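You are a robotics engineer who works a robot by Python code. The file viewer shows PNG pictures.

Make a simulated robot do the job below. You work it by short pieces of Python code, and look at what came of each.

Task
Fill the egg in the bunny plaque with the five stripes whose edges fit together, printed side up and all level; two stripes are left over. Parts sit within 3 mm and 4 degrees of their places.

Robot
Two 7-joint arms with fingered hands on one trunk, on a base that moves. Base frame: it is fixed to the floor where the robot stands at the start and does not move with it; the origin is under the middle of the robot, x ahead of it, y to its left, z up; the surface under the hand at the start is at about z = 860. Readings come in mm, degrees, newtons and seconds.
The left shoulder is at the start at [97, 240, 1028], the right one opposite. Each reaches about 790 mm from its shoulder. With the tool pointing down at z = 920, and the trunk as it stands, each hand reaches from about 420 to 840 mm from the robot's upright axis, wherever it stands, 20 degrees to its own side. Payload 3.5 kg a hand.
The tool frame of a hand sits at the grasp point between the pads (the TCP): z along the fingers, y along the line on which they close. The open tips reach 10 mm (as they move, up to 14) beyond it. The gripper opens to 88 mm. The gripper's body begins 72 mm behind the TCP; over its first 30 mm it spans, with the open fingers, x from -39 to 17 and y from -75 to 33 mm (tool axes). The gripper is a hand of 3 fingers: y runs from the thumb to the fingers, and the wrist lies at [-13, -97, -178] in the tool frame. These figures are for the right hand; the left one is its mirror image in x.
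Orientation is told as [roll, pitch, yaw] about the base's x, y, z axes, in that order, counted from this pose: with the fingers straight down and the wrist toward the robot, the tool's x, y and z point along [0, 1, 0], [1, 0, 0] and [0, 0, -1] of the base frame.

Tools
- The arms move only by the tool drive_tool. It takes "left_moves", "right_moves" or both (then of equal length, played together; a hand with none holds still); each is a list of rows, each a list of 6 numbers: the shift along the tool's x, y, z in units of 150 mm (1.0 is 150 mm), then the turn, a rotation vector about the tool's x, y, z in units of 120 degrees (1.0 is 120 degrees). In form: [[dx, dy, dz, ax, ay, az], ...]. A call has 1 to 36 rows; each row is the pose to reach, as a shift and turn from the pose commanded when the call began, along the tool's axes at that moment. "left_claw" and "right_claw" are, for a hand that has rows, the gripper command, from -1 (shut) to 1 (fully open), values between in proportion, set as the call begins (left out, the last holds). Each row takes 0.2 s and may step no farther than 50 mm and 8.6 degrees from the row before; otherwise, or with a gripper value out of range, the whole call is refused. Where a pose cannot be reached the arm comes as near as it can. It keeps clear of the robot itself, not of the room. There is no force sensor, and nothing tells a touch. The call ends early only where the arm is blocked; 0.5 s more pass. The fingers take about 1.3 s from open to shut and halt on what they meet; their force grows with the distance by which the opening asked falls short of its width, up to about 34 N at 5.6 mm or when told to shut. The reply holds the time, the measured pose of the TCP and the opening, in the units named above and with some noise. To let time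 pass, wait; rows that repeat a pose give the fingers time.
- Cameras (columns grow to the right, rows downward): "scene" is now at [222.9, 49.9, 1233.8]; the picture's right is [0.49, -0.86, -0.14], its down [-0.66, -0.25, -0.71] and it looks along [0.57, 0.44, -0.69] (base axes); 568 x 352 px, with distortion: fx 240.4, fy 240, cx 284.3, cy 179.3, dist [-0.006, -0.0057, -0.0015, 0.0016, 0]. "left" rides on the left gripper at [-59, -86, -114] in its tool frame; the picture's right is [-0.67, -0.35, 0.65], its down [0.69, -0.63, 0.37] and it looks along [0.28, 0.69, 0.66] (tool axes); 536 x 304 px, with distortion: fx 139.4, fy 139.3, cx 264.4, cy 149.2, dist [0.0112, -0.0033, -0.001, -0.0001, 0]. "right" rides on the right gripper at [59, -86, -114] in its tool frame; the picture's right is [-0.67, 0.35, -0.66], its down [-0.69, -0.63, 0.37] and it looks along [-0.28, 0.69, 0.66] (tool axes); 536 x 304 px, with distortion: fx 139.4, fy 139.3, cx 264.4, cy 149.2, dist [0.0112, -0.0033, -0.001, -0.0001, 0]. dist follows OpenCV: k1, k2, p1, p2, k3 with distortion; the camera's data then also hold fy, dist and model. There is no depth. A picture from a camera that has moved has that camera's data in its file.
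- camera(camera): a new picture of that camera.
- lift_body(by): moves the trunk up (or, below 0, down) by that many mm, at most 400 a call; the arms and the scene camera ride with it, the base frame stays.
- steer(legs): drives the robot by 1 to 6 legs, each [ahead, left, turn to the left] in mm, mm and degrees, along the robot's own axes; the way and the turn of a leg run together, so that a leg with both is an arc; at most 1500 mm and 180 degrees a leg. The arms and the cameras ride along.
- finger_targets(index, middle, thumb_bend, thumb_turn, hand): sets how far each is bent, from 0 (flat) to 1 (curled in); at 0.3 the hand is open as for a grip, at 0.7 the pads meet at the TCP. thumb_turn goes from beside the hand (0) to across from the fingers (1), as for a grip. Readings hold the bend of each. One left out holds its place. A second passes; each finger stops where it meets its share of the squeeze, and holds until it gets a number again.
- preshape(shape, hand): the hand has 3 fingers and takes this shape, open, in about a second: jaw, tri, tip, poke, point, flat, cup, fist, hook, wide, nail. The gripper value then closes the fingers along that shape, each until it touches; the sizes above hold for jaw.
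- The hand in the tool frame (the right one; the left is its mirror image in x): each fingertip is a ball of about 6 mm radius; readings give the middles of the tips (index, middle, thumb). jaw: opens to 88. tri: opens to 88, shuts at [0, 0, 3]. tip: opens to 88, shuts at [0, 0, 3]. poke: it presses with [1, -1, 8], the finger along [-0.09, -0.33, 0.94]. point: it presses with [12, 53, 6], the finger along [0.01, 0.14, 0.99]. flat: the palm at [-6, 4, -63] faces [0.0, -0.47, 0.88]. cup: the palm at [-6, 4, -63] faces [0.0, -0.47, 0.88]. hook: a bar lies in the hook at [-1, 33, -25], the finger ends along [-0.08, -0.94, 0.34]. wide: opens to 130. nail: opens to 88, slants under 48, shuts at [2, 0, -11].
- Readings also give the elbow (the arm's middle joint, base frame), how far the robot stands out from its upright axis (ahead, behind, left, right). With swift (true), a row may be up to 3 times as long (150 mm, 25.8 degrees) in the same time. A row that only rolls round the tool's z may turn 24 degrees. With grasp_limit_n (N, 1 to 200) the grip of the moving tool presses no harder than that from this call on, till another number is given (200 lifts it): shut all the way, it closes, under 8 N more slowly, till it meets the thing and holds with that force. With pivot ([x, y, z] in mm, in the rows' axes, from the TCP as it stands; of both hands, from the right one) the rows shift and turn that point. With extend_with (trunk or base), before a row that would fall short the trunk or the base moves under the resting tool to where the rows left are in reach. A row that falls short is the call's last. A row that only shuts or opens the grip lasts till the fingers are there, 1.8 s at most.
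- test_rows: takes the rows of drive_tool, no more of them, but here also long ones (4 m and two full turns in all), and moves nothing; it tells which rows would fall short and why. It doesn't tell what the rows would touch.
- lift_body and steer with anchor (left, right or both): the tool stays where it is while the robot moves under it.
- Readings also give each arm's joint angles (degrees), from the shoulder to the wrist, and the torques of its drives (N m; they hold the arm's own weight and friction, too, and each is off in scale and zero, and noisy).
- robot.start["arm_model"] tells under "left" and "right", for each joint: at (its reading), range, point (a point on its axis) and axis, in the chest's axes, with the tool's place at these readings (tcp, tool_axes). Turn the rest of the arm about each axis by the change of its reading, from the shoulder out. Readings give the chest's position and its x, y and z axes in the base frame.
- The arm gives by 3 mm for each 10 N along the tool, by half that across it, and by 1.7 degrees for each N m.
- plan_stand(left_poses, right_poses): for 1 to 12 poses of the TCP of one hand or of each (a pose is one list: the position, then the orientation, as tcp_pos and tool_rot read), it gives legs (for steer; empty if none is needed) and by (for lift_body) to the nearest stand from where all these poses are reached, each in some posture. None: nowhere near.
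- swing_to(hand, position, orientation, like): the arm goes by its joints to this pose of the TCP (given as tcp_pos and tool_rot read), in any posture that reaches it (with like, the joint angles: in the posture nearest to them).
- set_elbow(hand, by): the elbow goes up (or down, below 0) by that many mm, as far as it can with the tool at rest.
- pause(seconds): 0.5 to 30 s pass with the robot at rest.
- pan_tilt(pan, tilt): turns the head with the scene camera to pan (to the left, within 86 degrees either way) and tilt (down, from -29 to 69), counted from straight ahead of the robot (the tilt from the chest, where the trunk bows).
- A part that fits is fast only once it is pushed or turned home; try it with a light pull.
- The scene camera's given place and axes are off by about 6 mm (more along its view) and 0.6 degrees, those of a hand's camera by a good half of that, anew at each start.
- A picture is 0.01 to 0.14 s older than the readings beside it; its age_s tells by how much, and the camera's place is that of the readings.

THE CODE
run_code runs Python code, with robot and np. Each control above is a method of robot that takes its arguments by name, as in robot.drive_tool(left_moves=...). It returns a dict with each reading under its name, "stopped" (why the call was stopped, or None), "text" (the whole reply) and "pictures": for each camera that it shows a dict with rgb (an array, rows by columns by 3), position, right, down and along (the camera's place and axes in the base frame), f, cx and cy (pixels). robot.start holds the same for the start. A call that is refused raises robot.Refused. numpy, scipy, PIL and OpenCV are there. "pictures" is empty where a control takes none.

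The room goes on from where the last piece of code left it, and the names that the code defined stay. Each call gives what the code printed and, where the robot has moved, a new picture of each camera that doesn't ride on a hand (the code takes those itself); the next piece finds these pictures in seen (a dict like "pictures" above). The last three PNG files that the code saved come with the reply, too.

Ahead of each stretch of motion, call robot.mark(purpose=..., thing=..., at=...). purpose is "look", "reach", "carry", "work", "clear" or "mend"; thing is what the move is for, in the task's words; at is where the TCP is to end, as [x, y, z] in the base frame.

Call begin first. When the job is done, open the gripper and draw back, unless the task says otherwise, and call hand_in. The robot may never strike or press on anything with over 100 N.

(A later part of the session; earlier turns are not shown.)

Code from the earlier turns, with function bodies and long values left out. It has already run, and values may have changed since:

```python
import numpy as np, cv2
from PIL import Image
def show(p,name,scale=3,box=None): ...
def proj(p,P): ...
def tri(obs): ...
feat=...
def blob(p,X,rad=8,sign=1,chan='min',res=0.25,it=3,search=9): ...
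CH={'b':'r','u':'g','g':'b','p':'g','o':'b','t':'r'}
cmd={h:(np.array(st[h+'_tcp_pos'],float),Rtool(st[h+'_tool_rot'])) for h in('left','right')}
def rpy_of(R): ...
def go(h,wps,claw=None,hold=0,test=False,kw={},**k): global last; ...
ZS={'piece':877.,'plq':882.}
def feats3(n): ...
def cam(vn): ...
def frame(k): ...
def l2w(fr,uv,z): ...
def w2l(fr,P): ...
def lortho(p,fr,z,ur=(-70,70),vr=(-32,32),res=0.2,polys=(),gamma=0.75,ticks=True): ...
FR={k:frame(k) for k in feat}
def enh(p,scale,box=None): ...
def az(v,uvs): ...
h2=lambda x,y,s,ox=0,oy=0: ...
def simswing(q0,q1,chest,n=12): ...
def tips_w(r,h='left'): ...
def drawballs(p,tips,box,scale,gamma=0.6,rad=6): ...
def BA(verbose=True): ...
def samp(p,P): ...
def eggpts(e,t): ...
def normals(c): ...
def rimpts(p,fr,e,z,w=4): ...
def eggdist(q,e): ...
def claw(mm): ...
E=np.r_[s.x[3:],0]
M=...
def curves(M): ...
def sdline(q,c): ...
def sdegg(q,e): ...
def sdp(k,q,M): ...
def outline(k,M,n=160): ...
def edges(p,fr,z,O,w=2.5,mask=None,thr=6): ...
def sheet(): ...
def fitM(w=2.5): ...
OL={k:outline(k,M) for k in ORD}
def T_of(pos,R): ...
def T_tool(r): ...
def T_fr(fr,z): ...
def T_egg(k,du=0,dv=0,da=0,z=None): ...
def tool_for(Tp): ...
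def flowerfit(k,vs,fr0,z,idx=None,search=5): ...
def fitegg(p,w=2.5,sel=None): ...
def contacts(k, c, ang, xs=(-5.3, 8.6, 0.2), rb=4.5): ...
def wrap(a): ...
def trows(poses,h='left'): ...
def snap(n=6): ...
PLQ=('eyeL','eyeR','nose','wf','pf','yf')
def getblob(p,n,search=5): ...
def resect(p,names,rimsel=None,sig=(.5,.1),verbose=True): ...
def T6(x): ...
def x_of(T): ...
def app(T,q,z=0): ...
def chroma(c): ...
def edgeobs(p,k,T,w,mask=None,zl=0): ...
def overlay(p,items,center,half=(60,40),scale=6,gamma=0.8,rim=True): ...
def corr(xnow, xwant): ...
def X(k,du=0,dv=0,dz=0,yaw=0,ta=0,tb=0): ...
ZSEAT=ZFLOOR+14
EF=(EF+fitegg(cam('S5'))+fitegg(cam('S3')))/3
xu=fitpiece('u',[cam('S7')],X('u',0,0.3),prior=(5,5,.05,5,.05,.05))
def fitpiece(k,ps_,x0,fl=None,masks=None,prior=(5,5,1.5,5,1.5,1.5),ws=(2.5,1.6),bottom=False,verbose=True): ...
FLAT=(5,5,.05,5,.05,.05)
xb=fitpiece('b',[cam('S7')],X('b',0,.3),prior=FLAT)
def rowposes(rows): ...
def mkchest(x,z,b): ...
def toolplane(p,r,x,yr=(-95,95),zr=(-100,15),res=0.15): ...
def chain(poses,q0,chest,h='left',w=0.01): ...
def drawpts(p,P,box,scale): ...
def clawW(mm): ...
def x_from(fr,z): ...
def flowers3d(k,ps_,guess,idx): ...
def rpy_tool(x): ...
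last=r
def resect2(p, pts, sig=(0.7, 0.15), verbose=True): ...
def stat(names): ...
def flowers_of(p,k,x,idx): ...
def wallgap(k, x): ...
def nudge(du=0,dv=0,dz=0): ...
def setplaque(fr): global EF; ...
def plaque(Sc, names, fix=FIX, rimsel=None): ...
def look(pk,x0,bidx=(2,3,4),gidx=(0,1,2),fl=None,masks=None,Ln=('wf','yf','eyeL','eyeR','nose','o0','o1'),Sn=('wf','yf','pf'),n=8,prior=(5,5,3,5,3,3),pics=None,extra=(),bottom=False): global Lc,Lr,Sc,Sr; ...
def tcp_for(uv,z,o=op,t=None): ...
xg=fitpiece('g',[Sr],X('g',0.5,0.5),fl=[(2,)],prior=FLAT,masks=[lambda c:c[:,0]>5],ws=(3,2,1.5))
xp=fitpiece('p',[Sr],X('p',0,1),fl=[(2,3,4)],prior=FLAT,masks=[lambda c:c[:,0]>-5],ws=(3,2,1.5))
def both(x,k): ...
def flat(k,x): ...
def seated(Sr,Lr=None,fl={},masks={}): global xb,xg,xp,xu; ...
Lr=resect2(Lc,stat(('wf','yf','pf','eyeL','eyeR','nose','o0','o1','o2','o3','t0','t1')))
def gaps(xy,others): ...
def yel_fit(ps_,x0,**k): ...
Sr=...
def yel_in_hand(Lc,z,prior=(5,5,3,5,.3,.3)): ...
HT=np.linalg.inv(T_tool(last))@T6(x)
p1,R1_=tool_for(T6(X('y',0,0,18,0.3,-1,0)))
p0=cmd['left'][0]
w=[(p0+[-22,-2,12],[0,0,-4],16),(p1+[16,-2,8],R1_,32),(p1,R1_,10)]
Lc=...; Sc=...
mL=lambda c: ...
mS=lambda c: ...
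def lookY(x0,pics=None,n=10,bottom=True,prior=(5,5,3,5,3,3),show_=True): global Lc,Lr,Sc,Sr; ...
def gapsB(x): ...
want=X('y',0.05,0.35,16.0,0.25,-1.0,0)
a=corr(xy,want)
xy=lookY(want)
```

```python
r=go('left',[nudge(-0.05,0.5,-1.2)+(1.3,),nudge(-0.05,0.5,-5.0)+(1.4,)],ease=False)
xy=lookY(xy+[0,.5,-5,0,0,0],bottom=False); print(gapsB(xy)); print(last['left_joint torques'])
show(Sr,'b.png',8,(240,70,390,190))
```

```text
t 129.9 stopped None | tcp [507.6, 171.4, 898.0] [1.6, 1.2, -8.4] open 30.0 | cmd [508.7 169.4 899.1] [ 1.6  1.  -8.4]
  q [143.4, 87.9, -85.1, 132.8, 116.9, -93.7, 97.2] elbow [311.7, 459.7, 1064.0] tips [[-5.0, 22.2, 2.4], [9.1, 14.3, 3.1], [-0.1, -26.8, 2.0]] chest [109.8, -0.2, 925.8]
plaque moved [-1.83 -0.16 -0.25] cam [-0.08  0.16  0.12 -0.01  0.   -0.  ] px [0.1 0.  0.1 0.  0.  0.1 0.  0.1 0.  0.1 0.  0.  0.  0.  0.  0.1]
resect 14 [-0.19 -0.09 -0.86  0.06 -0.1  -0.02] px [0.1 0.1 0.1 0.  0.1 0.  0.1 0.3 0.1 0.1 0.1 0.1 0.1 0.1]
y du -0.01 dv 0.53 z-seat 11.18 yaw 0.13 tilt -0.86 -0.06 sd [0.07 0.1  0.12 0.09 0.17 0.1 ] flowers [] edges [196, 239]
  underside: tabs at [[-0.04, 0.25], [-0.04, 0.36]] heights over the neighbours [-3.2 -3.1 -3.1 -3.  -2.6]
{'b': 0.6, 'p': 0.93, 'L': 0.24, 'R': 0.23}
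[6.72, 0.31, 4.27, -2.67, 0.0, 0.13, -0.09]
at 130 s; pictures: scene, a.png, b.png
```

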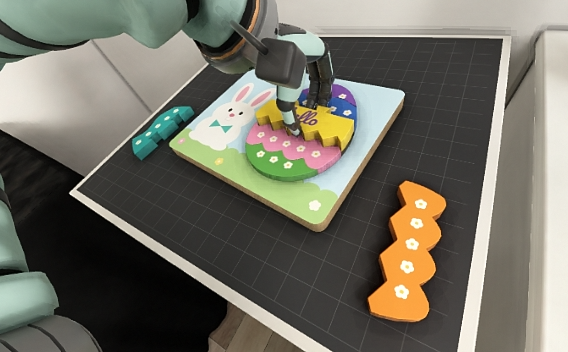

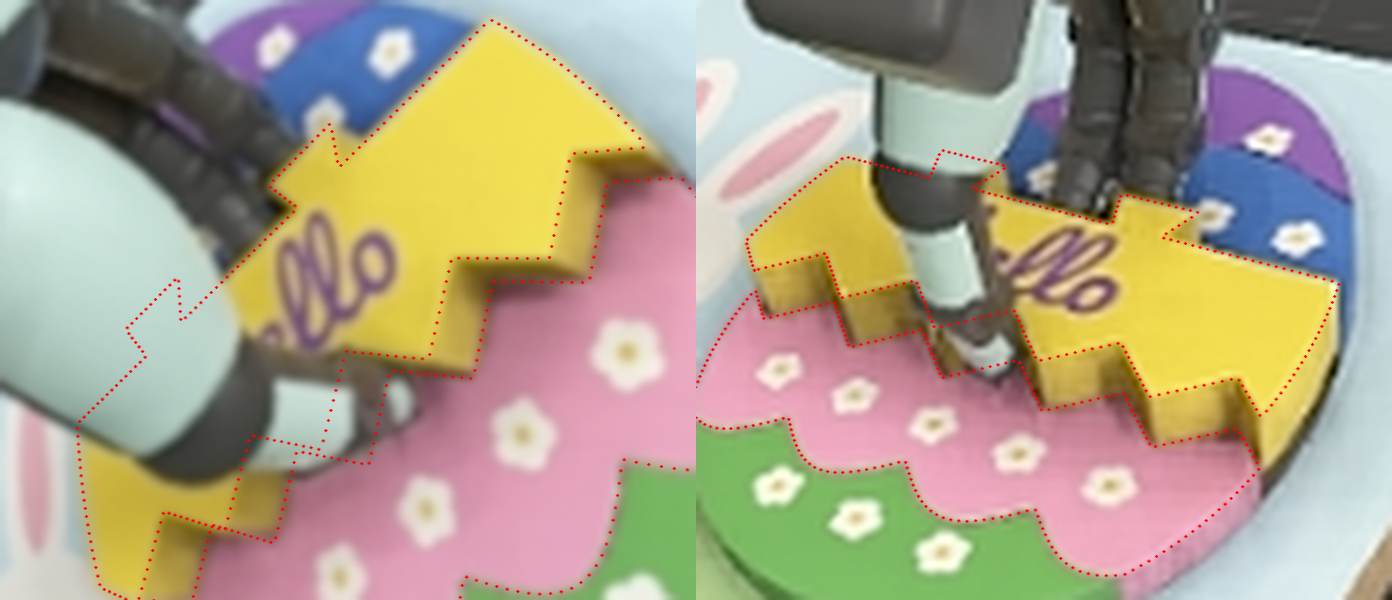

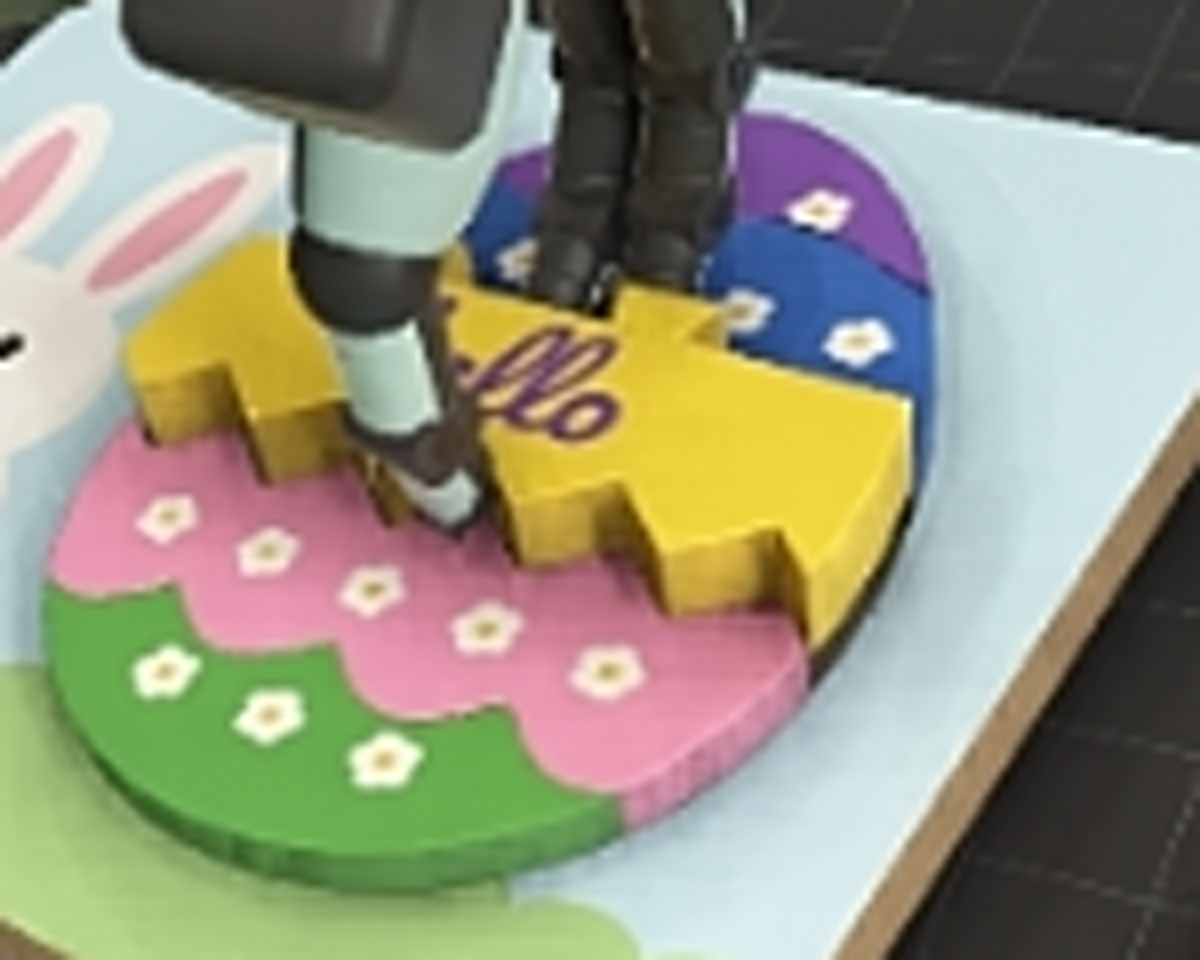

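```python
r=go('left',[nudge(0,-0.1,-1.1)])
robot.mark(purpose='clear',thing='yellow stripe',at=[float(v) for v in cmd['left'][0]+[0,0,1]])
r=go('left',[nudge(0,0,0.5)],claw=clawW(46),hold=3)
xy=lookY(X('y',0,0.3,1),bottom=False,prior=(5,5,5,5,4,4)); print(gapsB(xy))
show(Sr,'b.png',8,(240,70,390,190))
```

```text
t 130.1 stopped None | tcp [507.6, 171.4, 898.0] [1.6, 1.2, -8.4] open 29.9 | cmd [508.6 169.4 898. ] [ 1.6  1.  -8.4]
  q [143.4, 87.9, -85.1, 132.8, 116.9, -93.6, 97.2] elbow [311.7, 459.7, 1064.0] tips [[-5.0, 22.2, 2.4], [9.1, 14.3, 3.1], [-0.1, -26.8, 2.0]] chest [109.7, -0.2, 925.8]
t 132.2 stopped None | tcp [507.4, 171.0, 899.9] [1.6, 1.1, -8.4] open 47.3 | cmd [508.6 169.4 898.5] [ 1.6  1.  -8.4]
  q [143.4, 87.7, -85.1, 132.8, 116.8, -93.7, 97.3] elbow [314.0, 461.2, 1064.0] tips [[-4.6, 29.8, 3.0], [8.3, 29.6, 3.8], [-0.6, -30.4, 2.5]] chest [109.8, -0.2, 925.7]
plaque moved [-1.82 -0.17 -0.24] cam [-0.08  0.21 -0.17 -0.01  0.01 -0.  ] px [0.1 0.  0.1 0.  0.  0.1 0.  0.1 0.  0.  0.  0.  0.  0.  0.  0.1]
resect 14 [-0.74  0.19  0.07  0.18  0.08  0.05] px [0.  0.1 0.1 0.1 0.  0.1 0.1 0.3 0.1 0.1 0.1 0.1 0.  0.1]
y du -0.20 dv 0.57 z-seat -0.30 yaw -0.90 tilt 3.49 0.01 sd [0.08 0.13 0.15 0.11 0.31 0.12] flowers [] edges [174, 213]
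  underside: tabs at [[0.15, 1.85], [0.14, 1.13]] heights over the neighbours [-12.9 -13.  -13.2 -13.4 -15.2]
{'b': -1.43, 'p': 0.62, 'L': -0.21, 'R': 0.15}
at 132 s; pictures: scene, a.png, b.png
```

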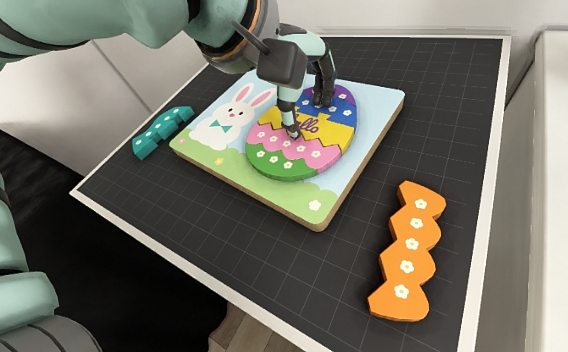

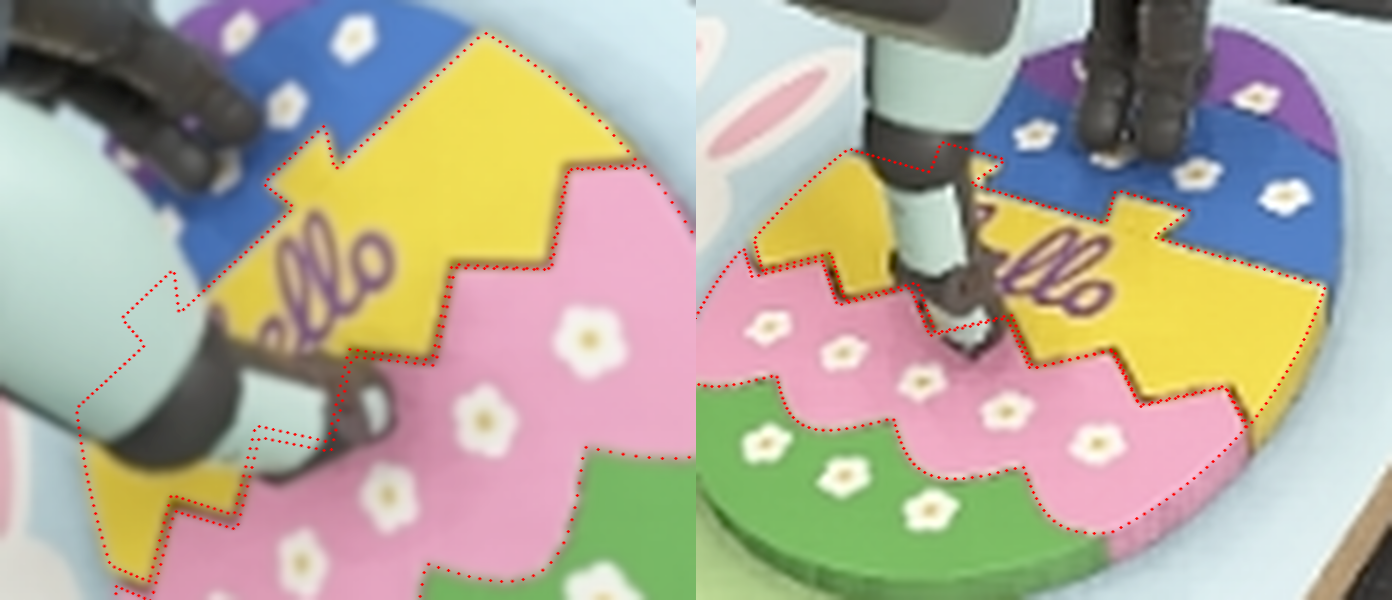

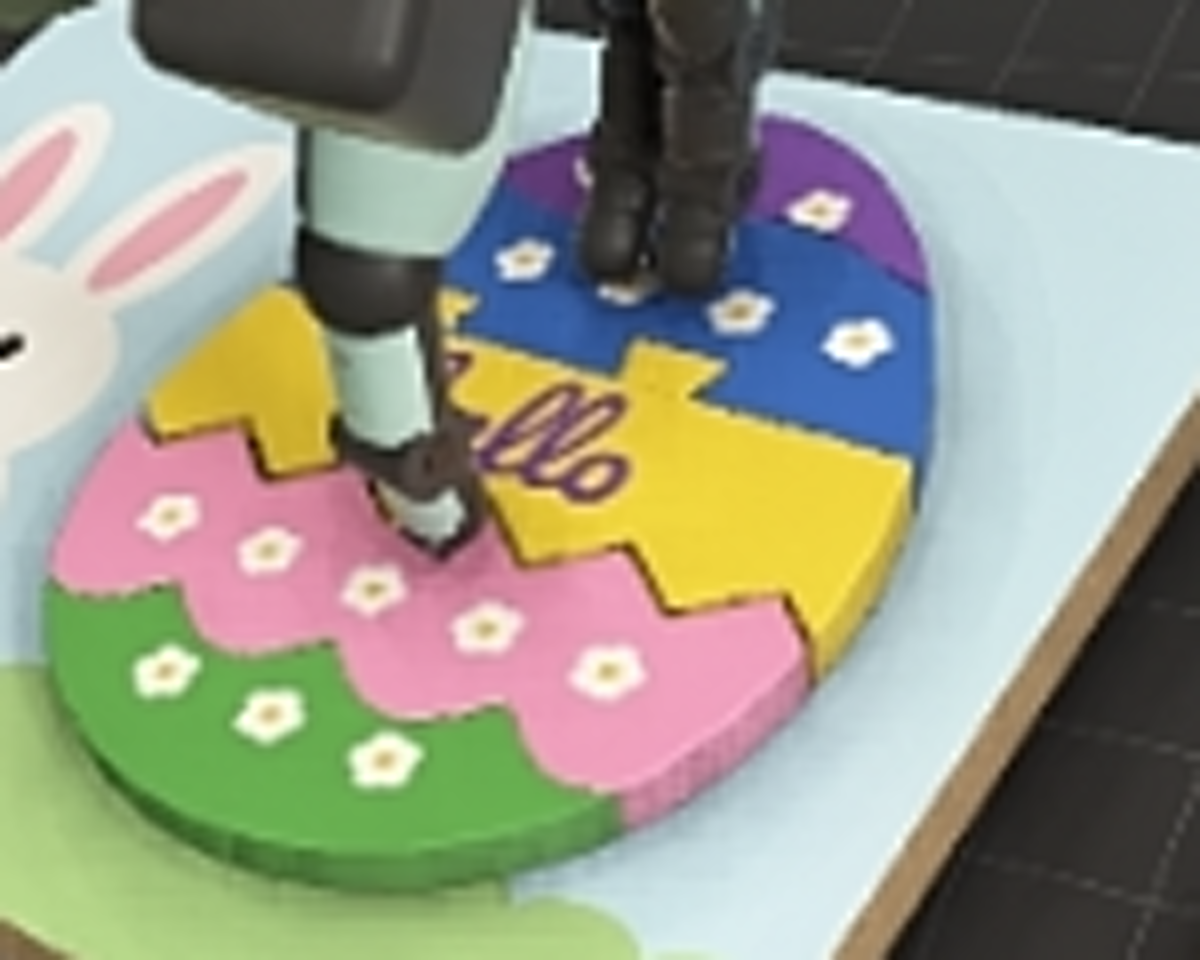

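```python
p0=cmd['left'][0]; pe=np.array([490,275,1000.])
w=[(p0+[0,0,25],[0,1,-8],14),(pe,[0,0,-8],32)]
if go('left',w,test=True):
    robot.mark(purpose='clear',thing='bunny plaque, hand clear',at=[float(v) for v in pe])
    r=go('left',w,claw=1)
    Lc,Sc=snap(14); Sr=plaque(Sc,PLQ)
    Lr=resect2(Lc,stat(('wf','yf','pf','eyeL','eyeR','nose','o0','o1','o2')))
    seated(Sr); xy=fitpiece('y',[Sr],X('y',0,.5),prior=FLAT)
    for k,x in zip('ubpg',(xu,xb,xp,xg)):
        n=len(feat[k]); U=(np.arange(n)-(n-1)/2)*20; zz=[]
        for u in U:
            P=app(T6(x),[u,0]); ob=[(p,blob(p,P,chan=CH[k],rad=7,search=4)) for p in(Lr,Sr)]
            if all(b is not None for _,b in ob): zz.append(round(float(tri([(p,proj(p,b)) for p,b in ob])[0][2]-ZSEAT),1))
        print(k,'flower heights over seat',zz)
    Image.fromarray(np.hstack([lortho(p,EF,ZSEAT,(-72,72),(-90,90),0.2,ticks=False) for p in(Sr,Lr)])).save('a.png')
    show(Sr,'b.png',8,(240,70,390,190)); show(Lr,'l.png',2.6)
```

```text
7 every row is in reach
left fingertips at the last pose, as now bent (base frame): [[519.0, 267.0, 997.0], [520.0, 281.0, 997.0], [460.0, 280.0, 997.0]]
t 134.1 stopped None | tcp [489.7, 275.1, 1000.8] [-0.2, 0.0, -8.1] open 129.2 | cmd [ 490.  275. 1000.] [ 0.  0. -8.]
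  q [150.6, 104.1, -78.0, 120.8, 138.0, -108.0, 78.4] elbow [239.4, 504.8, 1043.8] tips [[-5.2, 71.7, -12.0], [9.3, 70.9, -11.4], [0.4, -71.5, -12.5]] chest [109.6, 0.2, 925.7]
plaque moved [-1.81 -0.21 -0.24] cam [-0.35  0.2  -0.09 -0.01  0.01 -0.  ] px [0.1 0.  0.1 0.  0.  0.1 0.  0.1 0.  0.  0.1 0.  0.  0.  0.  0.1]
resect 6 [-1.25  1.64 -0.27  0.13 -0.02 -0.05] px [0.1 0.  0.1 0.1 0.2 0.1]
u du -0.28 dv -0.02 z-seat -0.01 yaw 0.94 tilt -0.02 -0.01 sd [0.11 0.1  0.05 0.22 0.05 0.05] flowers [0.09 0.03 0.13] edges [223]
b du 0.10 dv 0.23 z-seat 0.00 yaw 0.63 tilt 0.01 0.00 sd [0.11 0.12 0.05 0.2  0.05 0.05] flowers [0.23 0.08 0.07 0.24 0.34] edges [185]
p du 0.16 dv -0.54 z-seat -0.03 yaw 0.52 tilt -0.06 0.01 sd [0.07 0.06 0.05 0.09 0.05 0.05] flowers [0.12 0.11 0.13 0.12 0.18] edges [369]
g du 0.52 dv 0.20 z-seat 0.01 yaw 0.60 tilt 0.00 0.02 sd [0.09 0.05 0.05 0.12 0.05 0.05] flowers [0.16 0.06 0.15] edges [240]
y du -0.17 dv 0.65 z-seat 0.01 yaw -0.88 tilt 0.02 -0.02 sd [0.08 0.09 0.05 0.13 0.05 0.05] flowers [] edges [256]
u flower heights over seat [-0.0, -0.0, -0.2]
b flower heights over seat [0.4, -0.3, -0.1, -0.1, -0.1]
p flower heights over seat [0.1, 0.1, 0.2, 0.1, 0.0]
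g flower heights over seat [0.2, 0.0, 0.1]
at 134 s; pictures: scene, a.png, b.png, l.png
```

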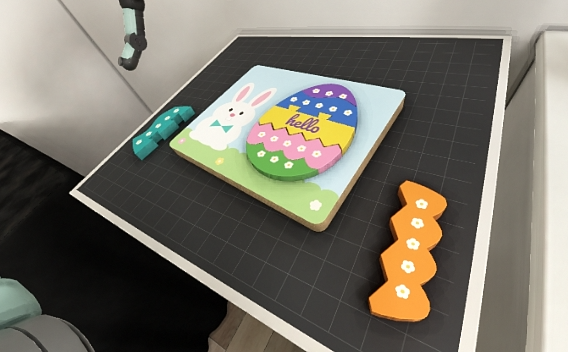

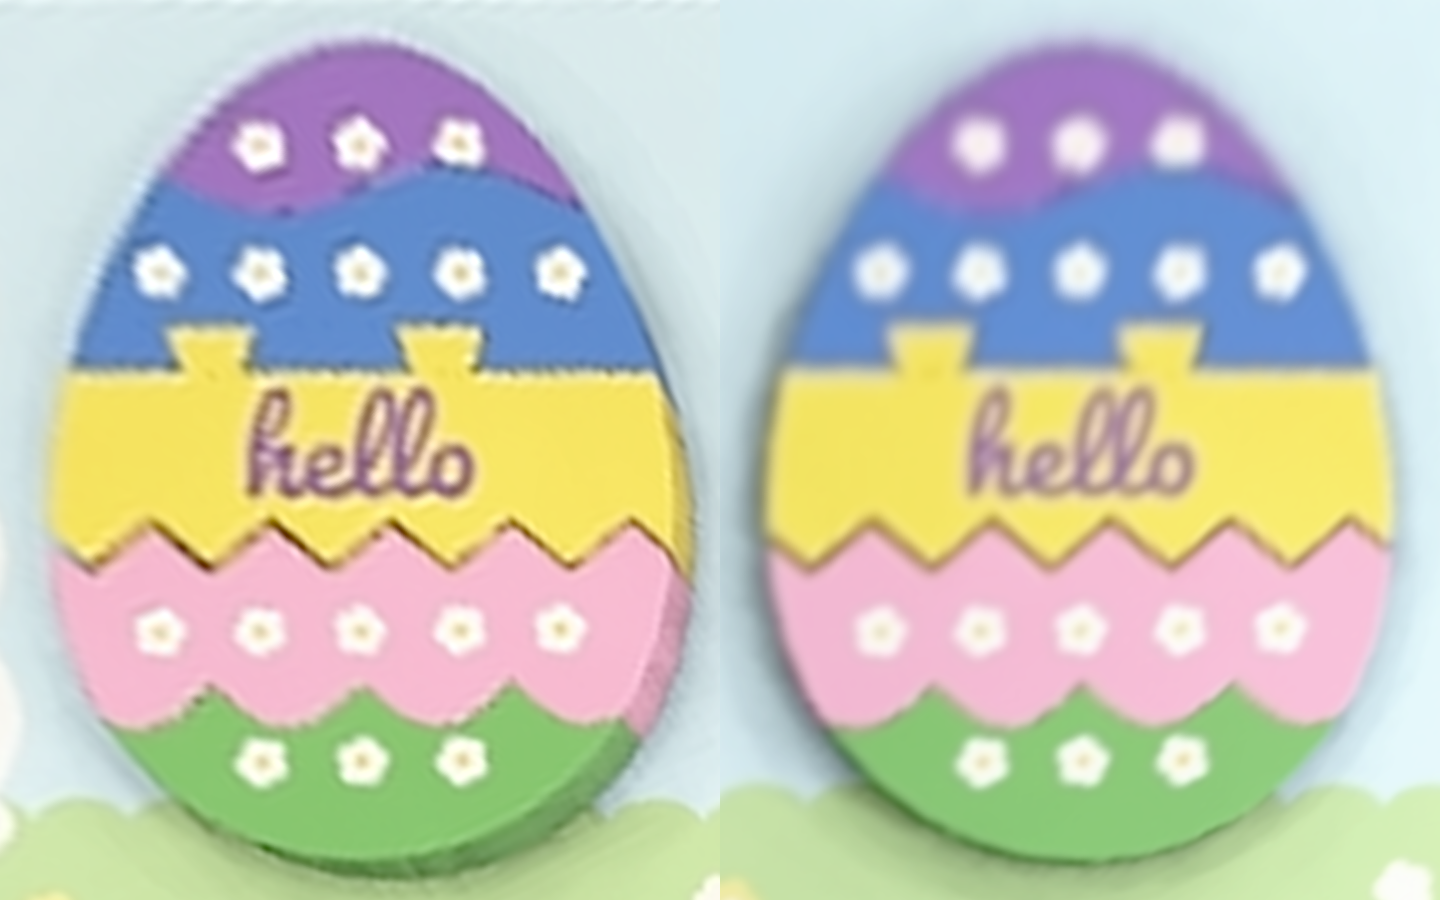

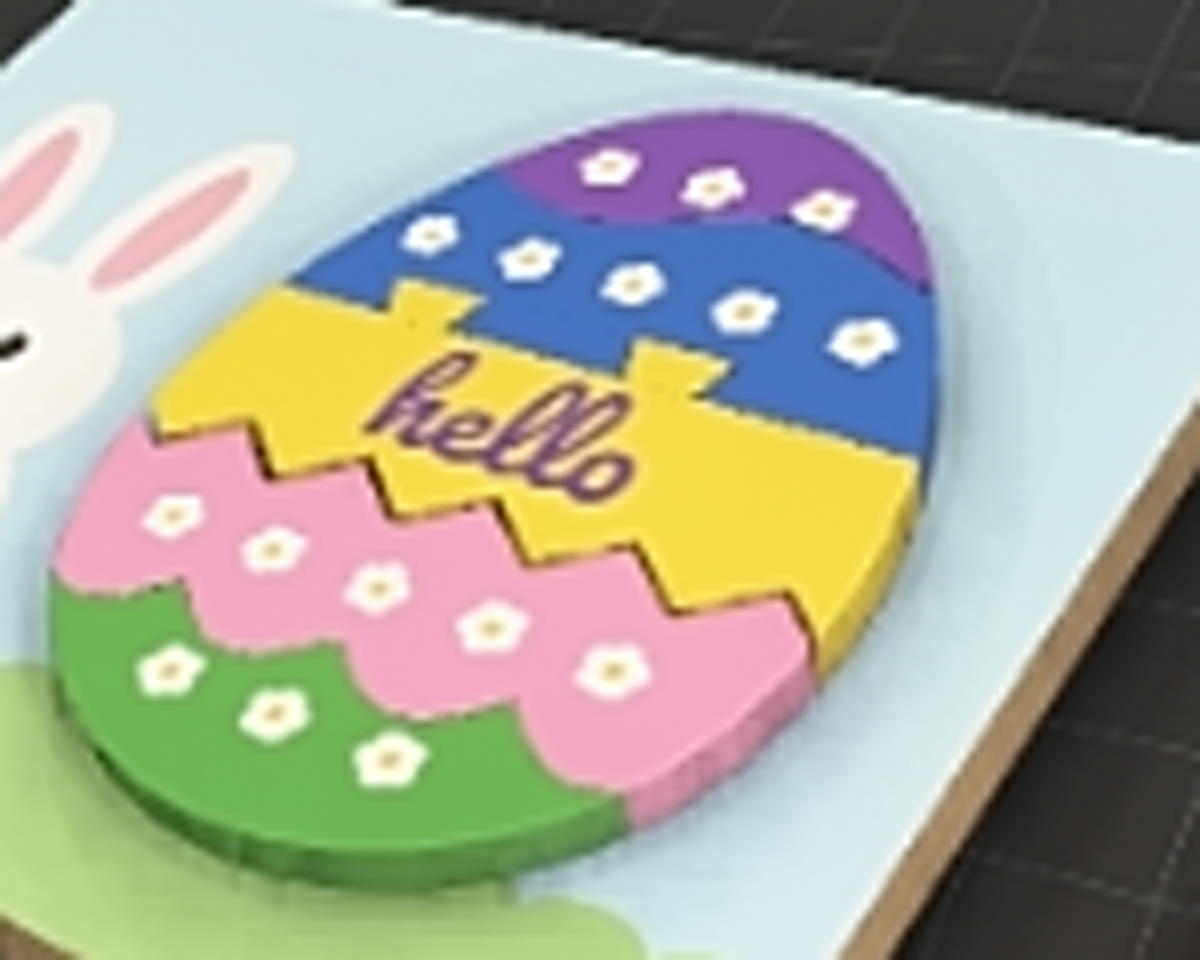

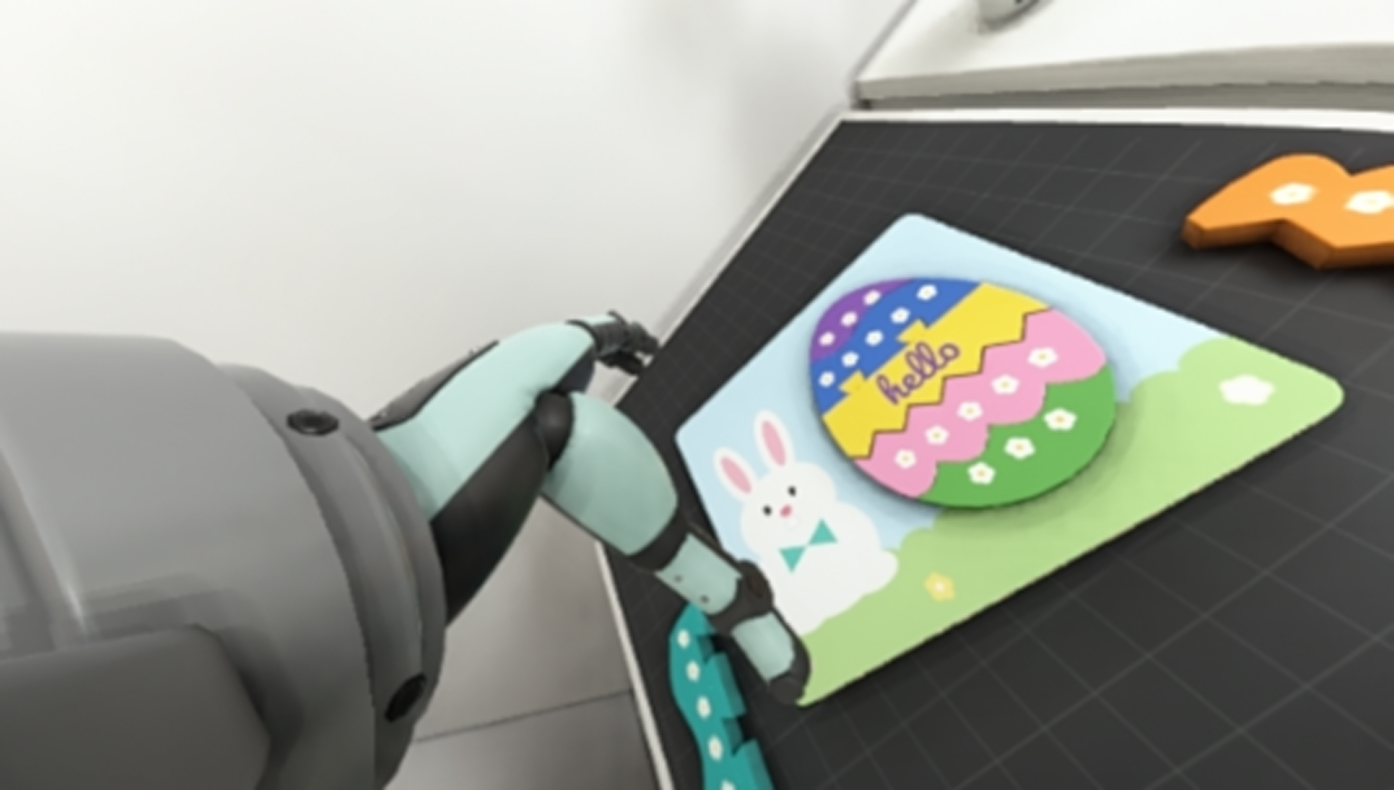

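```python
def height(ur,vr,ch):
    zs=np.arange(-3,5.01,0.1); c=[]
    for dz in zs:
        o=[cv2.GaussianBlur(lortho(p,EF,ZSEAT+dz,ur,vr,0.25,ticks=False,gamma=1).astype(np.float32)[...,ch],(0,0),s_) for p,s_ in((Sr,4),(Lr,2))]
        a,b=[x-x.mean() for x in o]; c.append((a*b).sum()/np.sqrt((a*a).sum()*(b*b).sum()))
    return round(float(zs[np.argmax(c)]),1),round(float(max(c)),2)
for n,ur,vr,ch in(('he',(-26,0),(-11,13),0),('llo',(0,27),(-11,13),0),('left tab',(-42,-18),(12,27),0),('right tab',(4,28),(12,27),0),('zigzag left',(-56,-32),(-27,-10),2),('zigzag right',(32,56),(-27,-10),2)):
    print(n,height(ur,vr,ch))
for k in 'ot': print(k,(flowerfit(k,[Sr],FR[k],ZS['piece'])[0]-FR[k]).round(1))
```

```text
he (-0.1, 0.98)
llo (-0.1, 0.98)
left tab (-0.2, 0.99)
right tab (-0.4, 0.99)
zigzag left (0.1, 0.99)
zigzag right (-0.2, 0.99)
o [ 0. -0. -0.]
t [-0.  -0.  -0.2]
at 134 s; pictures: none, as the robot has not moved
```

Request:
hand_in()

```text
Handed in.
```

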